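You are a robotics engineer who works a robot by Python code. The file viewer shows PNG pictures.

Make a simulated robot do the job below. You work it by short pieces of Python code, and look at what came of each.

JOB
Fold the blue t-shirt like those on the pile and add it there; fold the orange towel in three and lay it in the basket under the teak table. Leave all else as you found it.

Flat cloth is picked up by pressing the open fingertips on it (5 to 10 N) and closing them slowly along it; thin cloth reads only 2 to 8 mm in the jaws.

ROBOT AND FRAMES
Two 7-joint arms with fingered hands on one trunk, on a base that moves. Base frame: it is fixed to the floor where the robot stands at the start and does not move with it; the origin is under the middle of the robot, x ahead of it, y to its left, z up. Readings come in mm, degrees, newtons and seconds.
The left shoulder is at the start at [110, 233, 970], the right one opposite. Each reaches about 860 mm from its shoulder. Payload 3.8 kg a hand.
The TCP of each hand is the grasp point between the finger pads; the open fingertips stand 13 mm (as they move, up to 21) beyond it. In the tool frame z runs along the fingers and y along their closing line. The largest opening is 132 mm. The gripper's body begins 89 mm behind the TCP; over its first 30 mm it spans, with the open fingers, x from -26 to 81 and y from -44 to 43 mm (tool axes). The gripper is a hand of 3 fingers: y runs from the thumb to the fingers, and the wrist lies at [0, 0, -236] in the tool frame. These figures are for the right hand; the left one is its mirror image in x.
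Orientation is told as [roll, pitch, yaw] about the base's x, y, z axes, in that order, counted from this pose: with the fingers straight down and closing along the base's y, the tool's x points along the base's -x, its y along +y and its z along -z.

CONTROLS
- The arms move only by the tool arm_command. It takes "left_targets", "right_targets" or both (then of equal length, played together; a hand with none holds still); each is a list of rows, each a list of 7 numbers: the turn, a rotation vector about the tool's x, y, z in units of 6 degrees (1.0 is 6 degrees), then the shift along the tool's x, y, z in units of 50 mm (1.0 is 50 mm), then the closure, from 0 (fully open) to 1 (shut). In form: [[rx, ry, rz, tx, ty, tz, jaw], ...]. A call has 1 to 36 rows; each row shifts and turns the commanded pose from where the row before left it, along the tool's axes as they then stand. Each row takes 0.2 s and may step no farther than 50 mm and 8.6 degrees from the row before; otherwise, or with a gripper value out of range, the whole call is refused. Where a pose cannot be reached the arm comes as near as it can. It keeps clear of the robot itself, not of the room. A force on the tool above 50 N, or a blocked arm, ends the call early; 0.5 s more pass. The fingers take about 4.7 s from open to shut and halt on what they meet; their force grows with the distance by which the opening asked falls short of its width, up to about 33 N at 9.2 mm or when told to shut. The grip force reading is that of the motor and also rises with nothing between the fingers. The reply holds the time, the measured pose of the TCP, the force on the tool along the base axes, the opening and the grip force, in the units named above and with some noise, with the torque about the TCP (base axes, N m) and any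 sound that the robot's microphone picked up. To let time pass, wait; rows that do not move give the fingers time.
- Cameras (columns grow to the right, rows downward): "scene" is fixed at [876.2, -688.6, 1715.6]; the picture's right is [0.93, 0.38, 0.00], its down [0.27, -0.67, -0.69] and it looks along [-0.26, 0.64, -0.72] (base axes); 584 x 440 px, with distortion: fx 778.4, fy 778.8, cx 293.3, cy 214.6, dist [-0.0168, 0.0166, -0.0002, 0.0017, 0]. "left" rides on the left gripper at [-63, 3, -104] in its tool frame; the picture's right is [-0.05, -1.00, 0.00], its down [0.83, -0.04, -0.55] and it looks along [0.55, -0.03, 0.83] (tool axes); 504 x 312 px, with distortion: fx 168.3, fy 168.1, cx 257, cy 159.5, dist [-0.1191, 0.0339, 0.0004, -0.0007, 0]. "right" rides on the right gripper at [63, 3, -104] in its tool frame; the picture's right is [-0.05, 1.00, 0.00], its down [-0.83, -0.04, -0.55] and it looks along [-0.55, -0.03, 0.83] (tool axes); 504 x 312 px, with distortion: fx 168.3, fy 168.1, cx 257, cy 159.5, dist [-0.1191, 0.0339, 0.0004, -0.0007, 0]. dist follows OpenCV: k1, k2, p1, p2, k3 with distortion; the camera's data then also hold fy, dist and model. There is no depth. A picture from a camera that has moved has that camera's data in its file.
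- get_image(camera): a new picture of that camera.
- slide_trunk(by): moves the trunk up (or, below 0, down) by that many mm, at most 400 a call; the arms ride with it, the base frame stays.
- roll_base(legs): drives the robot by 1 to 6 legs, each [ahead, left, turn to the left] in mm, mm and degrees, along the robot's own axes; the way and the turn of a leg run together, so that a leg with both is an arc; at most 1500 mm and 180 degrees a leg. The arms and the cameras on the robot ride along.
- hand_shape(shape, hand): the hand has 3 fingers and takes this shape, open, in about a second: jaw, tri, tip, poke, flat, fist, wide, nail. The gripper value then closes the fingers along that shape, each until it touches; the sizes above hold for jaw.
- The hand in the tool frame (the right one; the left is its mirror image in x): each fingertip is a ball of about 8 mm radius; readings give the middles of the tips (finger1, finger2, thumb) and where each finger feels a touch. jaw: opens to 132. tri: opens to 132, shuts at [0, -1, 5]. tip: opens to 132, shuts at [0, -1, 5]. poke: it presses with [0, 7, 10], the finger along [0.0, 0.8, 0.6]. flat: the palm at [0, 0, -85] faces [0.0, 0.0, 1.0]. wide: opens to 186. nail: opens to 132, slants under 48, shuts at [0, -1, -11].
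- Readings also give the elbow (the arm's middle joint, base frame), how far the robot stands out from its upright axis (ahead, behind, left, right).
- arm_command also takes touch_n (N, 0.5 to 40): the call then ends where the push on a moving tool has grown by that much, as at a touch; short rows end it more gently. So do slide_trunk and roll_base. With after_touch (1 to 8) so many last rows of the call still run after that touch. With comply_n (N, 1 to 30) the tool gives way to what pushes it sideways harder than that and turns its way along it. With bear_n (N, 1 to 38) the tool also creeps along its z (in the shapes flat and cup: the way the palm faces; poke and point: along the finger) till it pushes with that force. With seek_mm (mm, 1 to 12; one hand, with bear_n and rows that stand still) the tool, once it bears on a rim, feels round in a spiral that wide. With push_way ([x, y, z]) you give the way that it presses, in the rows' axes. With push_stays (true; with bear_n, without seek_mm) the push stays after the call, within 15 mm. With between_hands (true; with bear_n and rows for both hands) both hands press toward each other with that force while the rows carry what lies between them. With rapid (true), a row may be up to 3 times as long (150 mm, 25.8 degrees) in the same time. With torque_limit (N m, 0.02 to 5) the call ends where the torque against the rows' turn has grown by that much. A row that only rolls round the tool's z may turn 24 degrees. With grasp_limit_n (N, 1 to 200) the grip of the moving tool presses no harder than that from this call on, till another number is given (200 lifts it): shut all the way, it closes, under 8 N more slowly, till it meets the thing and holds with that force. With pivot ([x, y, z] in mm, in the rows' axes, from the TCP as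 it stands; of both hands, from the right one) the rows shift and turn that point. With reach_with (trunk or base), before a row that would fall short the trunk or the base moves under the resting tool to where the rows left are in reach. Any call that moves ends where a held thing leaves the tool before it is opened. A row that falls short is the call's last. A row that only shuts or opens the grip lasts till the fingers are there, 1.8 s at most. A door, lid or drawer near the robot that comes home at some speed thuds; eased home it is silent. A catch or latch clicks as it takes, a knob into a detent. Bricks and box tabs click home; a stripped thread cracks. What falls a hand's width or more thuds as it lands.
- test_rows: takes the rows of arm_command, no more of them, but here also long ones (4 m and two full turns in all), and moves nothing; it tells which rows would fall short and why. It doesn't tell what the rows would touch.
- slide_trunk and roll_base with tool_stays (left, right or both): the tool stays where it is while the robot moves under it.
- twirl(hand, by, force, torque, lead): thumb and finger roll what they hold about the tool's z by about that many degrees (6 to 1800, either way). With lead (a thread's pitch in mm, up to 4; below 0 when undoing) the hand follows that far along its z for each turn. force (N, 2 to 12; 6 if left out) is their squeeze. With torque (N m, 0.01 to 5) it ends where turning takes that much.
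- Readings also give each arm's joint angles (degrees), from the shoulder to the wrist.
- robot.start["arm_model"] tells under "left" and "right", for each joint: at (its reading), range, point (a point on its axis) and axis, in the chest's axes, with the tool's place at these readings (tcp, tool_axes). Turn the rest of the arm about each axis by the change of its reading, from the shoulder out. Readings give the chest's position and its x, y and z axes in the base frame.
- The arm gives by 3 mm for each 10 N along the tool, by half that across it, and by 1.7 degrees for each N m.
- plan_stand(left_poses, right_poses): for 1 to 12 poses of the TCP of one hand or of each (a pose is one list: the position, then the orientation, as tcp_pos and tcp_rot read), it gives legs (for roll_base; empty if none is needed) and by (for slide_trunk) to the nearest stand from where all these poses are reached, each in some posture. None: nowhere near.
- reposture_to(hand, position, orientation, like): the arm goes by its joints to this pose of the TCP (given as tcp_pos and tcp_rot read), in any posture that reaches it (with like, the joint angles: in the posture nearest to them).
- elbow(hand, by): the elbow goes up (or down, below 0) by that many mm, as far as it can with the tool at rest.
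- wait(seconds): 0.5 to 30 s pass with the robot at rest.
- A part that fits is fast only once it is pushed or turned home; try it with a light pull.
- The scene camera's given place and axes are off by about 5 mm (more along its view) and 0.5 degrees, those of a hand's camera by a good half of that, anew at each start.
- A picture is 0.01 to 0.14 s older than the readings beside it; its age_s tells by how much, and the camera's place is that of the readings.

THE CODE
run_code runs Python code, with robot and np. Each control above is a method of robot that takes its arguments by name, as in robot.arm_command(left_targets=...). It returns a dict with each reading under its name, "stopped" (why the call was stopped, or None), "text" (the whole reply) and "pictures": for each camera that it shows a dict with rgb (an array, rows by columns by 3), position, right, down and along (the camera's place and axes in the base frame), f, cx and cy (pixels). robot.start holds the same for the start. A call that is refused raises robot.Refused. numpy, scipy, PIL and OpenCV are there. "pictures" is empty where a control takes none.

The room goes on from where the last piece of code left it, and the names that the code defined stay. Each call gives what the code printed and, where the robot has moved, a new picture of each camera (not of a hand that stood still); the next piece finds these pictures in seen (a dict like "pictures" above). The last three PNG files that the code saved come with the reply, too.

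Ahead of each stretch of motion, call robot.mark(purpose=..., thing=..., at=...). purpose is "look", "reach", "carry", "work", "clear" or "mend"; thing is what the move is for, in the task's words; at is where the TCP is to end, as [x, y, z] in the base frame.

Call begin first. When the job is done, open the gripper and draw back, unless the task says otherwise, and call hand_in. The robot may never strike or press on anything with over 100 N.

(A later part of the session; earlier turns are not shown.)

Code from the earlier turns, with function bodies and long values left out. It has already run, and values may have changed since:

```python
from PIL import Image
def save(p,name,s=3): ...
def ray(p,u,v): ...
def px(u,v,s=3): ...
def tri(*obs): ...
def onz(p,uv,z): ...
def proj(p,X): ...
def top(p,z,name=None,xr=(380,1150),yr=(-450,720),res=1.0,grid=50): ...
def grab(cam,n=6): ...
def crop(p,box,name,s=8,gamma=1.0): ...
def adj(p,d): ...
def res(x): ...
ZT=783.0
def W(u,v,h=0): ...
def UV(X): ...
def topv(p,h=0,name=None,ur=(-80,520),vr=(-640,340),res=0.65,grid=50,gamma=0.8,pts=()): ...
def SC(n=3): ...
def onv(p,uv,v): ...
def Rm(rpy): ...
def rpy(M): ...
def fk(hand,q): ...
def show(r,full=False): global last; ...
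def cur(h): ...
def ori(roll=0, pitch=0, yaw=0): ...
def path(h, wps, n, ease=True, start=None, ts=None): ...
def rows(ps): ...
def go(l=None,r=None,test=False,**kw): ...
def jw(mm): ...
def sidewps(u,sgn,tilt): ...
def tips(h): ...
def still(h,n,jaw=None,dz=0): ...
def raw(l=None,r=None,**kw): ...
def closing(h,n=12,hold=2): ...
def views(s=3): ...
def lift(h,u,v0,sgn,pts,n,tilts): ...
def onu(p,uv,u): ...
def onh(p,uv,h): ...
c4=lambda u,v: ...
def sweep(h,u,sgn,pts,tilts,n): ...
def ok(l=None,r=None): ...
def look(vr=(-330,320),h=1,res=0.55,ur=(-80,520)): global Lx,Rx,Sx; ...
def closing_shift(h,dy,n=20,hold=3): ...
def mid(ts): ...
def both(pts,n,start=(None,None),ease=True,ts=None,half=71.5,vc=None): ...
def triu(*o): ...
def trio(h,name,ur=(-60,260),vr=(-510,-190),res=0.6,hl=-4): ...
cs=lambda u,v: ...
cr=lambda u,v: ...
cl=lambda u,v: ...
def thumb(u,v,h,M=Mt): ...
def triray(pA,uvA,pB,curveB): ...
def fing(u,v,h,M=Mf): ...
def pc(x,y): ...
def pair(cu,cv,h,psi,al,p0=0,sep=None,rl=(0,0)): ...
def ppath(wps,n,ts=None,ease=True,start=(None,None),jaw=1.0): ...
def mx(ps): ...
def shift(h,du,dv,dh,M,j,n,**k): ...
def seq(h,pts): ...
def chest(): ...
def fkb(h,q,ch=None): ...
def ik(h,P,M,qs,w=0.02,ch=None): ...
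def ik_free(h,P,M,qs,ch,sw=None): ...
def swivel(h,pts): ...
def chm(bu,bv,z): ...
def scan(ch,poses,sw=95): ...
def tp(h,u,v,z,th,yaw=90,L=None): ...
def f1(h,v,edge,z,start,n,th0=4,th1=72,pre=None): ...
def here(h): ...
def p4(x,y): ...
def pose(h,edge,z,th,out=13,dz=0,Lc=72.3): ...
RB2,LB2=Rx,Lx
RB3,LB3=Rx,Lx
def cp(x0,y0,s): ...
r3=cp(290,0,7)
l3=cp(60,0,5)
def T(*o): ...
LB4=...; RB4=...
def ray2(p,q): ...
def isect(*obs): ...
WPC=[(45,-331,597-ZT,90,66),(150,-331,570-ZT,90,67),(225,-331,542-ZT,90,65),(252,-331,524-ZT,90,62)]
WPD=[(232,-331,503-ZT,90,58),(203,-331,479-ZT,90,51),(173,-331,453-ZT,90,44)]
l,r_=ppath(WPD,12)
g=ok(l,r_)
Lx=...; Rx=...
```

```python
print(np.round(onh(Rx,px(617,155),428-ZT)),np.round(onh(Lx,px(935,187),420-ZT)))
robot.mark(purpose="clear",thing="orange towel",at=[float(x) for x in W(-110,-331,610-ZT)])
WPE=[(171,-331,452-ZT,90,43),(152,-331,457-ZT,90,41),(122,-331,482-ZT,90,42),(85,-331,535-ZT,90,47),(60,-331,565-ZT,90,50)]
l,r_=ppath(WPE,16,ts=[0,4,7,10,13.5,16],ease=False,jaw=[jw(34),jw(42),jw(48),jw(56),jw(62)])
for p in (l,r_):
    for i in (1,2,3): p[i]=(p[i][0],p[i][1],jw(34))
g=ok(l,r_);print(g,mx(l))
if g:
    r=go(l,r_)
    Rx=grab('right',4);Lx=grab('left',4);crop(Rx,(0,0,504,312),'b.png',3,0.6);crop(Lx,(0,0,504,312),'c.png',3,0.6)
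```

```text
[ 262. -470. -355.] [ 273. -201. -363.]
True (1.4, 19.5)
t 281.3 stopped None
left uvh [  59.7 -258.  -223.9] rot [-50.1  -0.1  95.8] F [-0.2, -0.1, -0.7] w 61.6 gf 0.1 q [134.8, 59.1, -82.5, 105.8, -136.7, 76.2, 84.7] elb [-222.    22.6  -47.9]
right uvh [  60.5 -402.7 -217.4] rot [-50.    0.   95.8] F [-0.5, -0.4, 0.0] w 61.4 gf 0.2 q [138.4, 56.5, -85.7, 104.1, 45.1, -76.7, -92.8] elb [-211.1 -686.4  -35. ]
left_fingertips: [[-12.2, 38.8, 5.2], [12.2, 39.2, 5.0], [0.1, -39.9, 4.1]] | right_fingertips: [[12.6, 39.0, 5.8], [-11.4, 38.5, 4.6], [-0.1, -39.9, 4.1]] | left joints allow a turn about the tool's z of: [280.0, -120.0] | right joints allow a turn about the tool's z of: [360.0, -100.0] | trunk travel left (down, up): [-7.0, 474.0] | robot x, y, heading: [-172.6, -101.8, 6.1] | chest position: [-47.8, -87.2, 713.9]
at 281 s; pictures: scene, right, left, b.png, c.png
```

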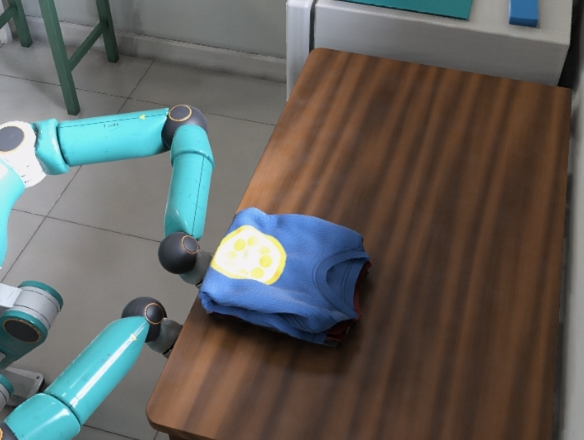

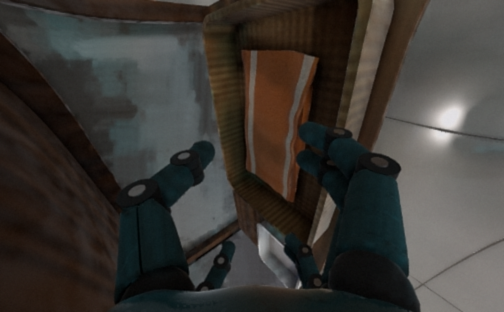

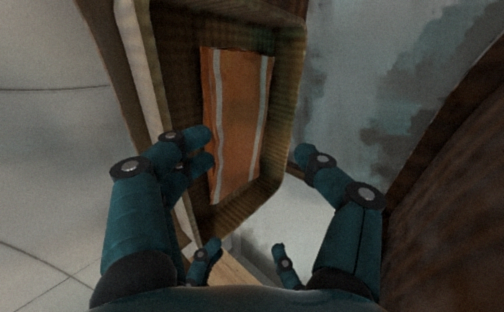

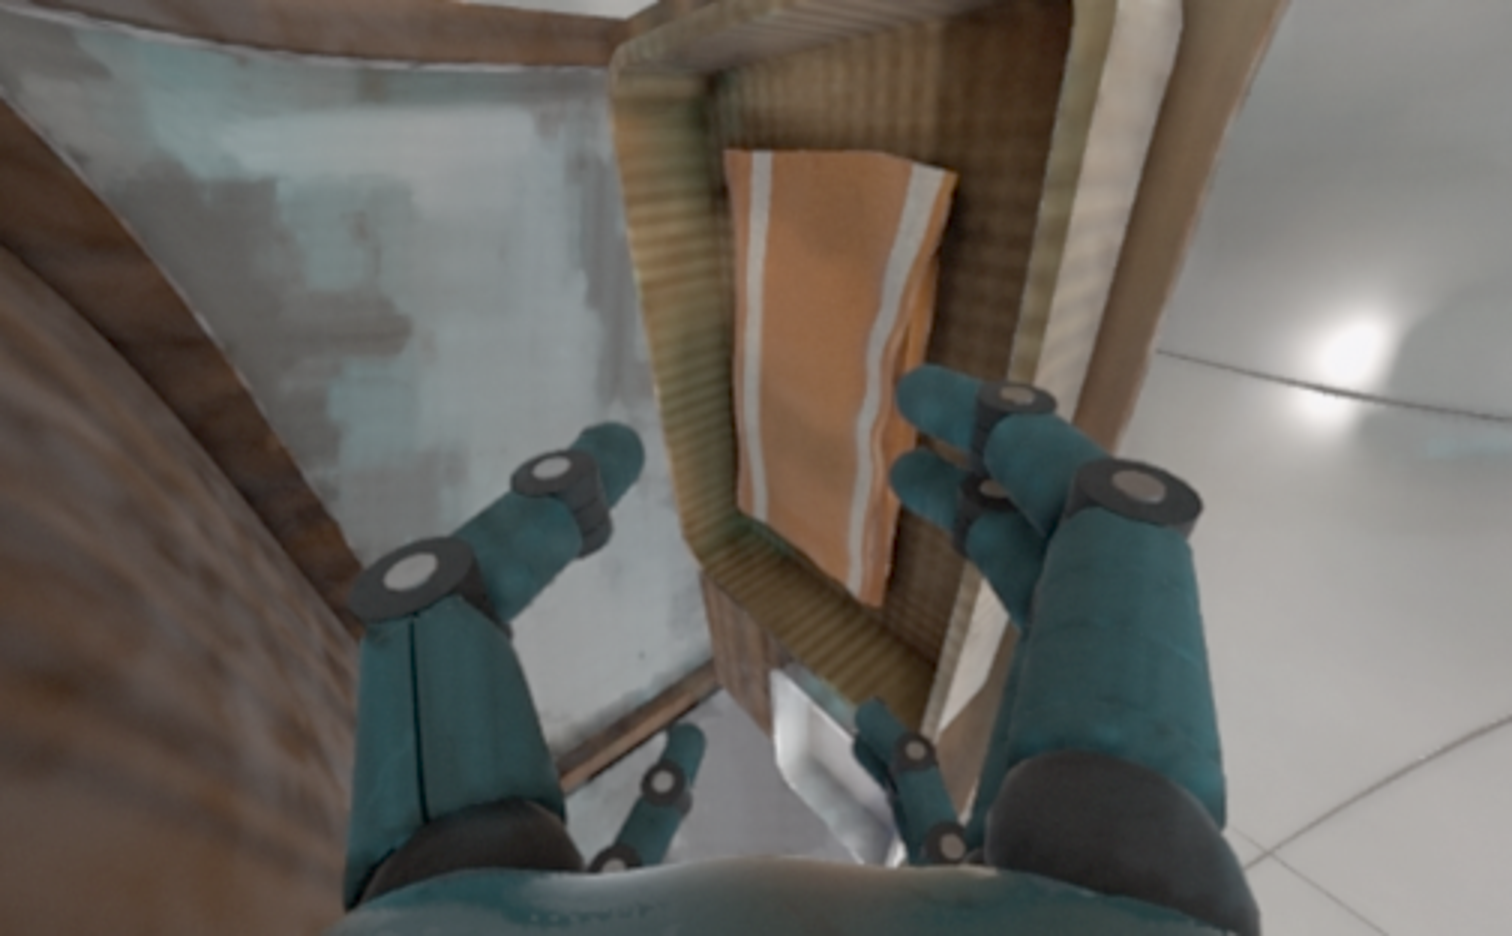

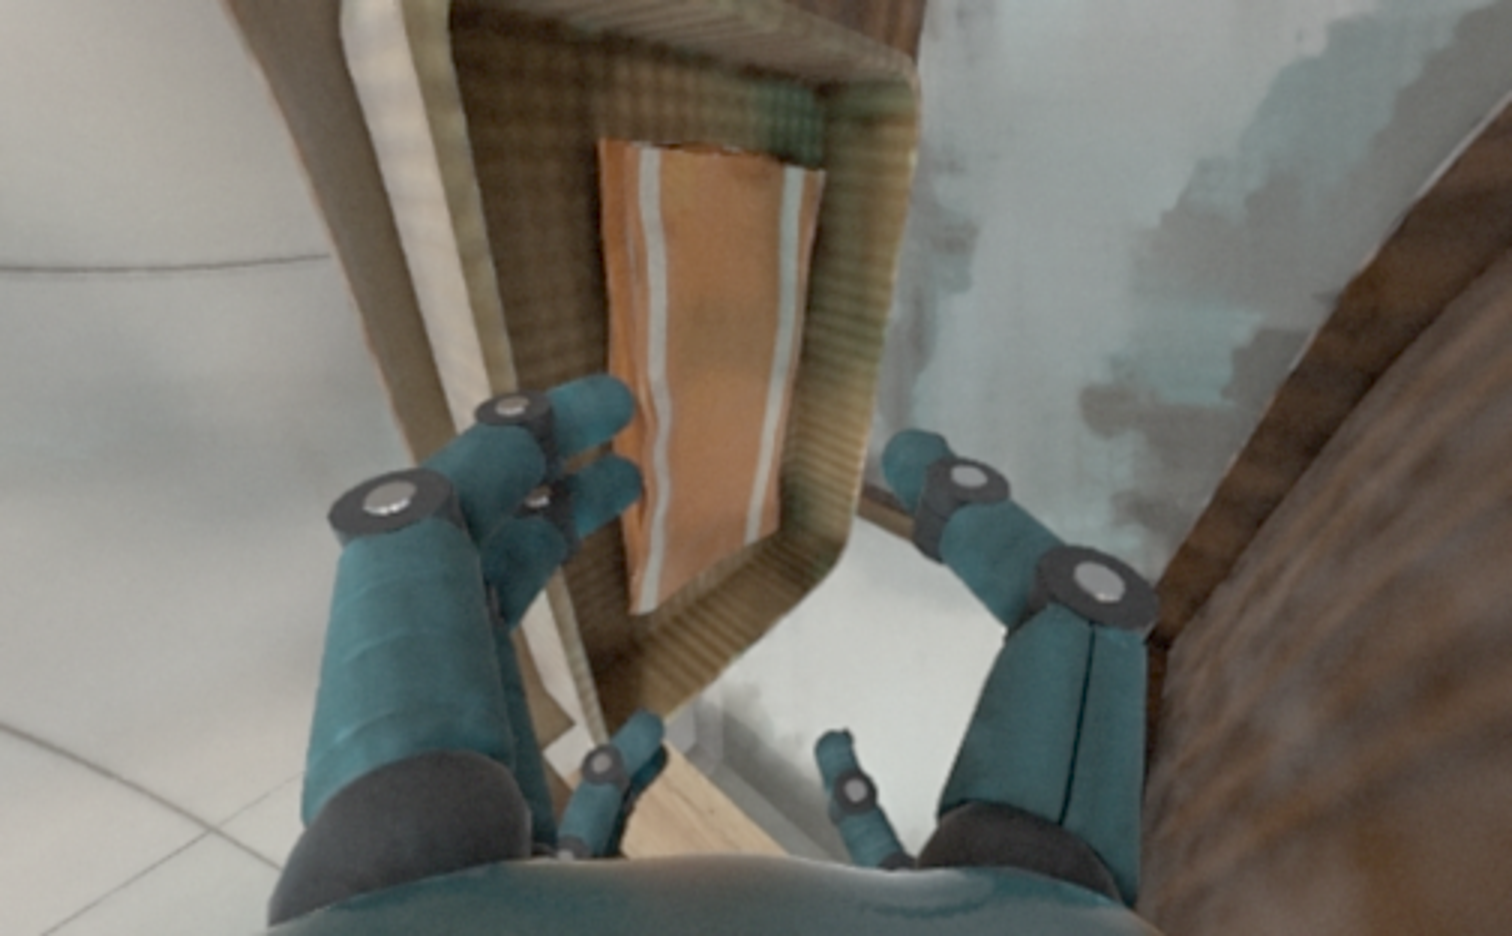

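```python
a=topv(Rx,426-ZT,None,vr=(-540,-120),ur=(40,340),res=0.55,grid=50,gamma=0.6)
b=topv(Lx,420-ZT,None,vr=(-540,-120),ur=(40,340),res=0.55,grid=50,gamma=0.6)
I=Image.new('RGB',(a.width*2,a.height));I.paste(b,(0,0));I.paste(a,(a.width,0));I.save('t1.png')
print('corners',T((Rx,px(725,151)),(Lx,px(778,530))),T((Rx,px(958,175)),(Lx,px(633,614))),T((Rx,px(738,508)),(Lx,px(825,172))),T((Rx,px(880,606)),(Lx,px(600,141))))
print('front rim',isect((Rx,px(1075,130)),(RB4,px(897,110))))
Sx=SC();crop(Sx,(170,180,400,370),'a.png',5,0.8)
topv(Sx,60,'t2.png',vr=(-480,-180),ur=(-50,250),res=0.35);
```

```text
corners (array([ 251., -471.,  429.]), [6.2, 6.2]) (array([ 103., -457.,  422.]), [4.2, 4.2]) (array([ 273., -202.,  431.]), [7.6, 7.6]) (array([ 120., -192.,  423.]), [6.5, 6.5])
front rim [ 40. 479.]
at 281 s; pictures: t1.png, a.png, t2.png
```

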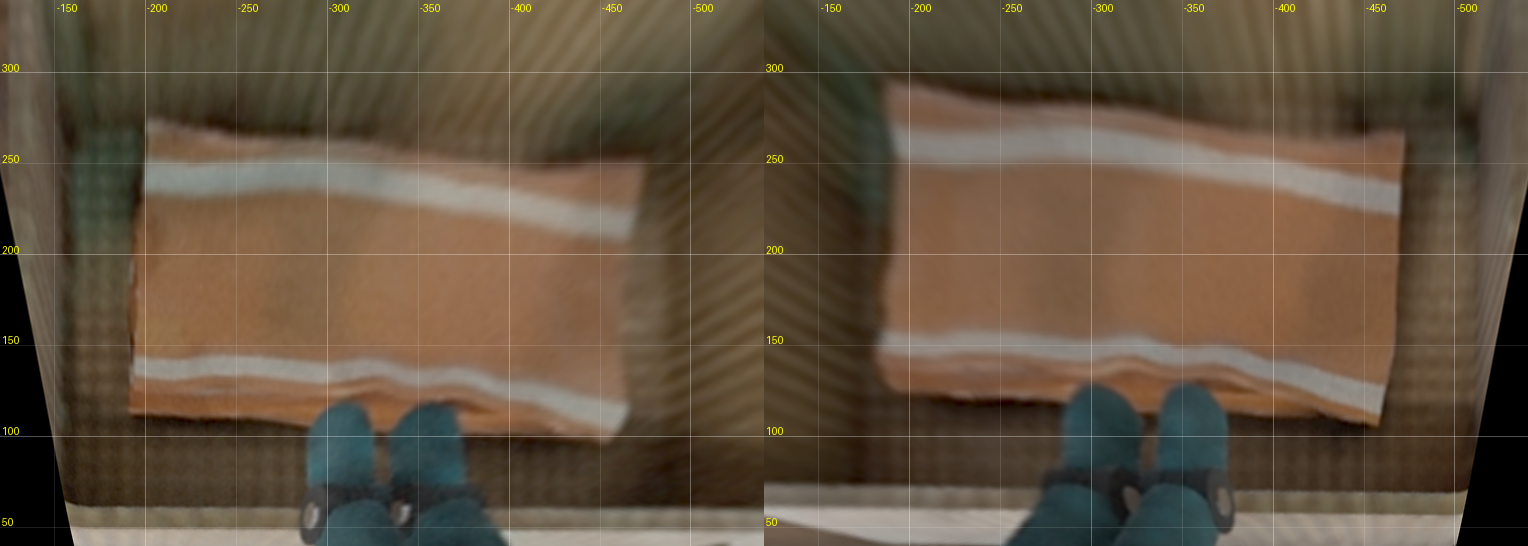

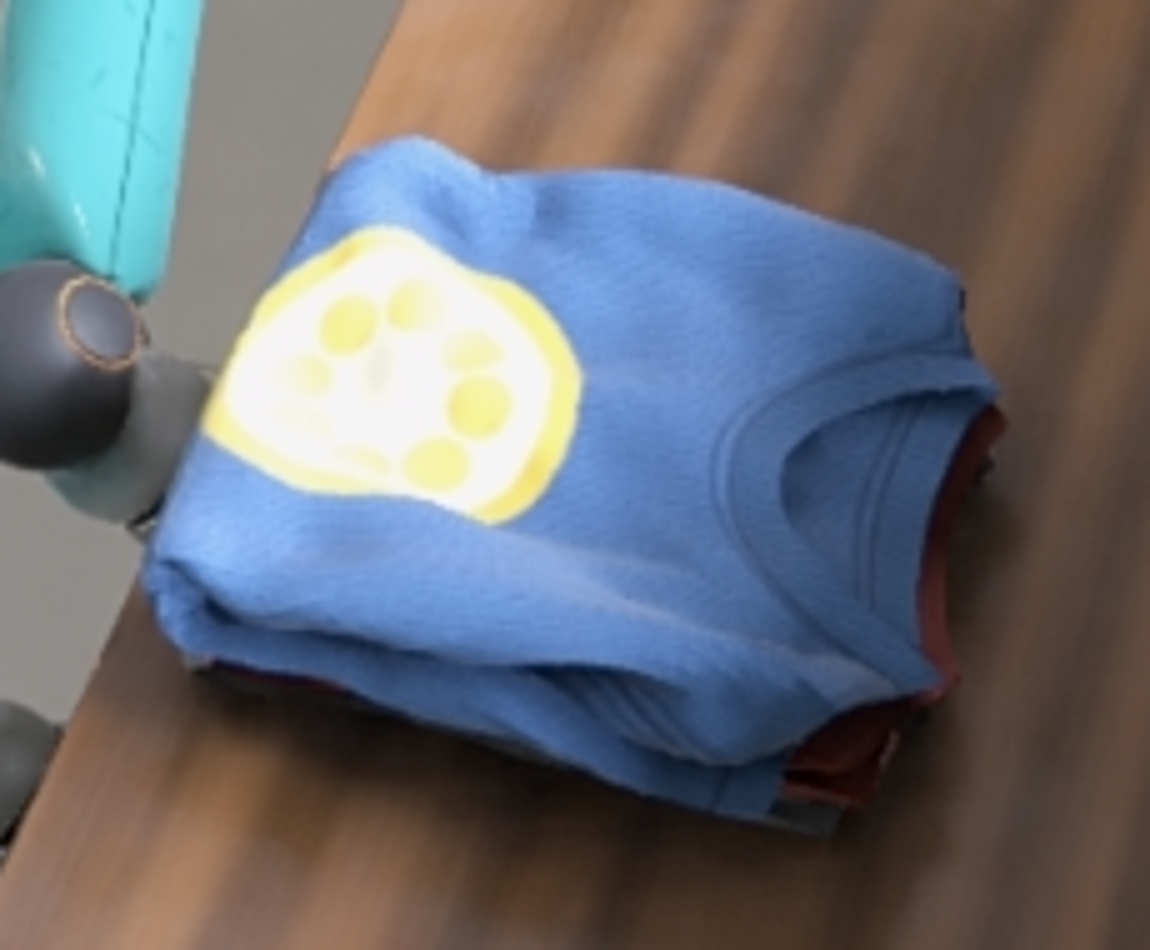

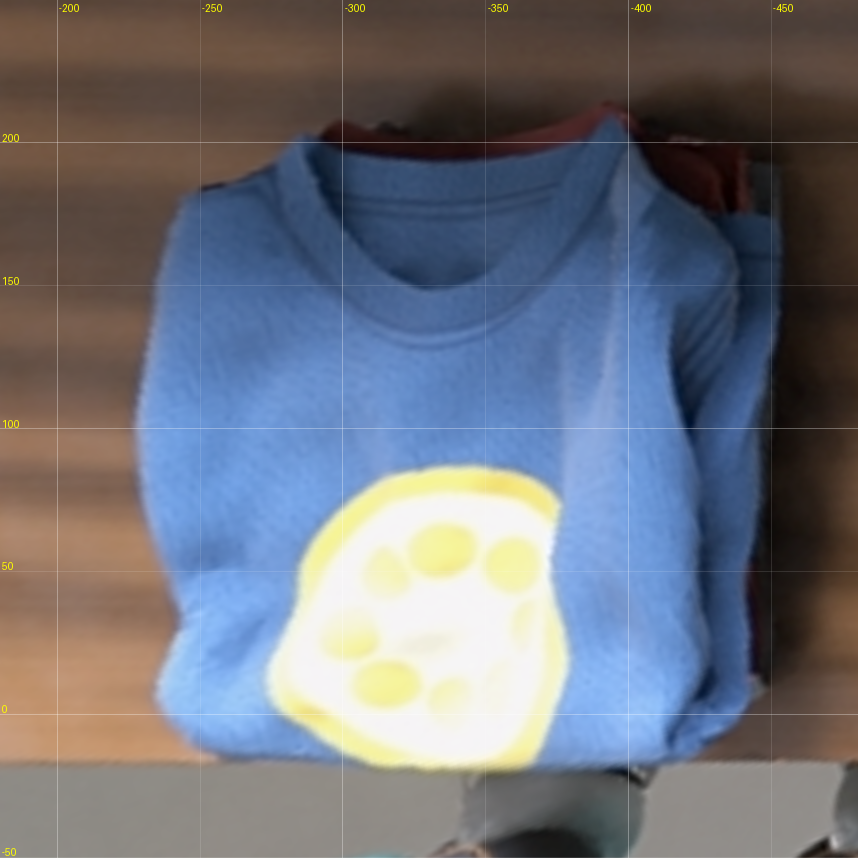

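```python
l,r_=ppath([(-20,-331,585-ZT,90,50),(-110,-331,600-ZT,90,48)],13,jaw=[jw(95),jw(125)])
print(len(l),len(r_))
print(np.round(np.array(l)[[0,-1]],2), np.round(np.array(r_)[[0,-1]],2))
if ok(l,r_):
    res=go(l,r_)
```

```text
14 14
Traceback (most recent call last):
  File "code126", line 3, in <module>
    print(np.round(np.array(l)[[0,-1]],2), np.round(np.array(r_)[[0,-1]],2))
                   ~~~~~~~~^^^
ValueError: setting an array element with a sequence. The requested array has an inhomogeneous shape after 2 dimensions. The detected shape was (14, 3) + inhomogeneous part.
at 281 s; pictures: none, as the robot has not moved
```

```python
print(l[0]); print(l[-1]); print(r_[0]); print(r_[-1])
if ok(l,r_):
    res=go(l,r_)
```

```text
(array([562. ,  61. , 559.1]), array([[ 0.10105614, -0.63830117,  0.76312467],
       [-0.99487919, -0.06349042,  0.07864068],
       [-0.00174533, -0.76716398, -0.64144865]]), np.float64(0.5303030303030303))
(array([393.29512596,  43.01880176, 594.        ]), array([[ 1.03313348e-01, -6.65549994e-01,  7.39168153e-01],
       [-9.94648859e-01, -6.91301231e-02,  7.67767799e-02],
       [-5.55111512e-17, -7.43144825e-01, -6.69130606e-01]]), np.float64(0.05303030303030298))
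(array([577.8, -82.8, 565.6]), array([[ 0.1010563 , -0.63949699,  0.76212284],
       [-0.99488071, -0.06495774,  0.07741361],
       [ 0.        , -0.76604444, -0.64278761]]), np.float64(0.5303030303030303))
(array([ 408.2755614 , -101.20528276,  600.        ]), array([[ 1.03313348e-01, -6.65549994e-01,  7.39168153e-01],
       [-9.94648859e-01, -6.91301231e-02,  7.67767799e-02],
       [-5.55111512e-17, -7.43144825e-01, -6.69130606e-01]]), np.float64(0.05303030303030298))
t 284.4 stopped None
left uvh [-110.8 -258.6 -189.1] rot [-48.2  -0.1  96. ] F [-0.4, 0.2, -0.4] w 125.1 gf 0.1 q [140.3, 62.5, -78.1, 138.4, -127.0, 99.7, 103.8] elb [-230.6   34.5  -17. ]
right uvh [-110.1 -403.2 -183.2] rot [-47.8   0.1  95.8] F [-0.5, -0.4, -0.1] w 125.8 gf 0.1 q [143.8, 59.0, -80.1, 135.9, 55.4, -100.1, -73.8] elb [-219.7 -693.5   -3.8]
left_fingertips: [[-11.9, 70.3, 4.9], [12.0, 70.7, 5.9], [0.1, -72.0, 3.9]] | right_fingertips: [[12.3, 71.5, 6.3], [-12.4, 71.2, 5.3], [-0.2, -71.6, 4.6]] | left joints allow a turn about the tool's z of: [290.0, -80.0] | right joints allow a turn about the tool's z of: [260.0, -110.0] | trunk travel left (down, up): [-7.0, 474.0] | robot x, y, heading: [-172.6, -101.8, 6.1] | chest position: [-47.8, -87.2, 713.8]
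at 284 s; pictures: scene, right, left
```

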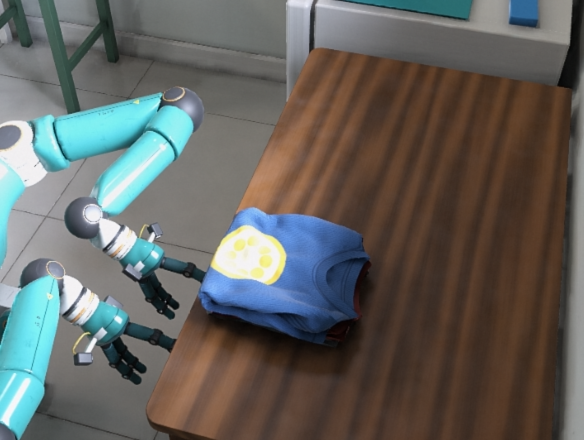

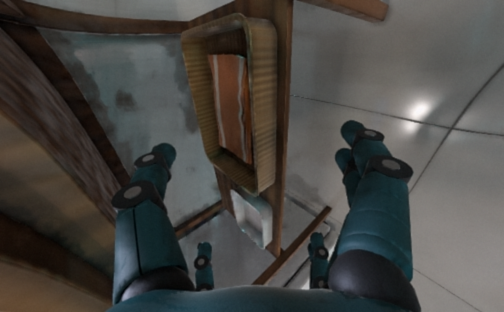

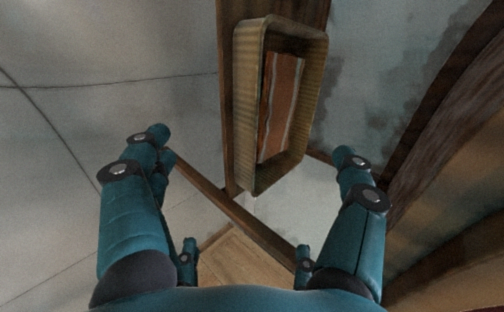

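Request:
hand_in()

```text
Handed in.
```

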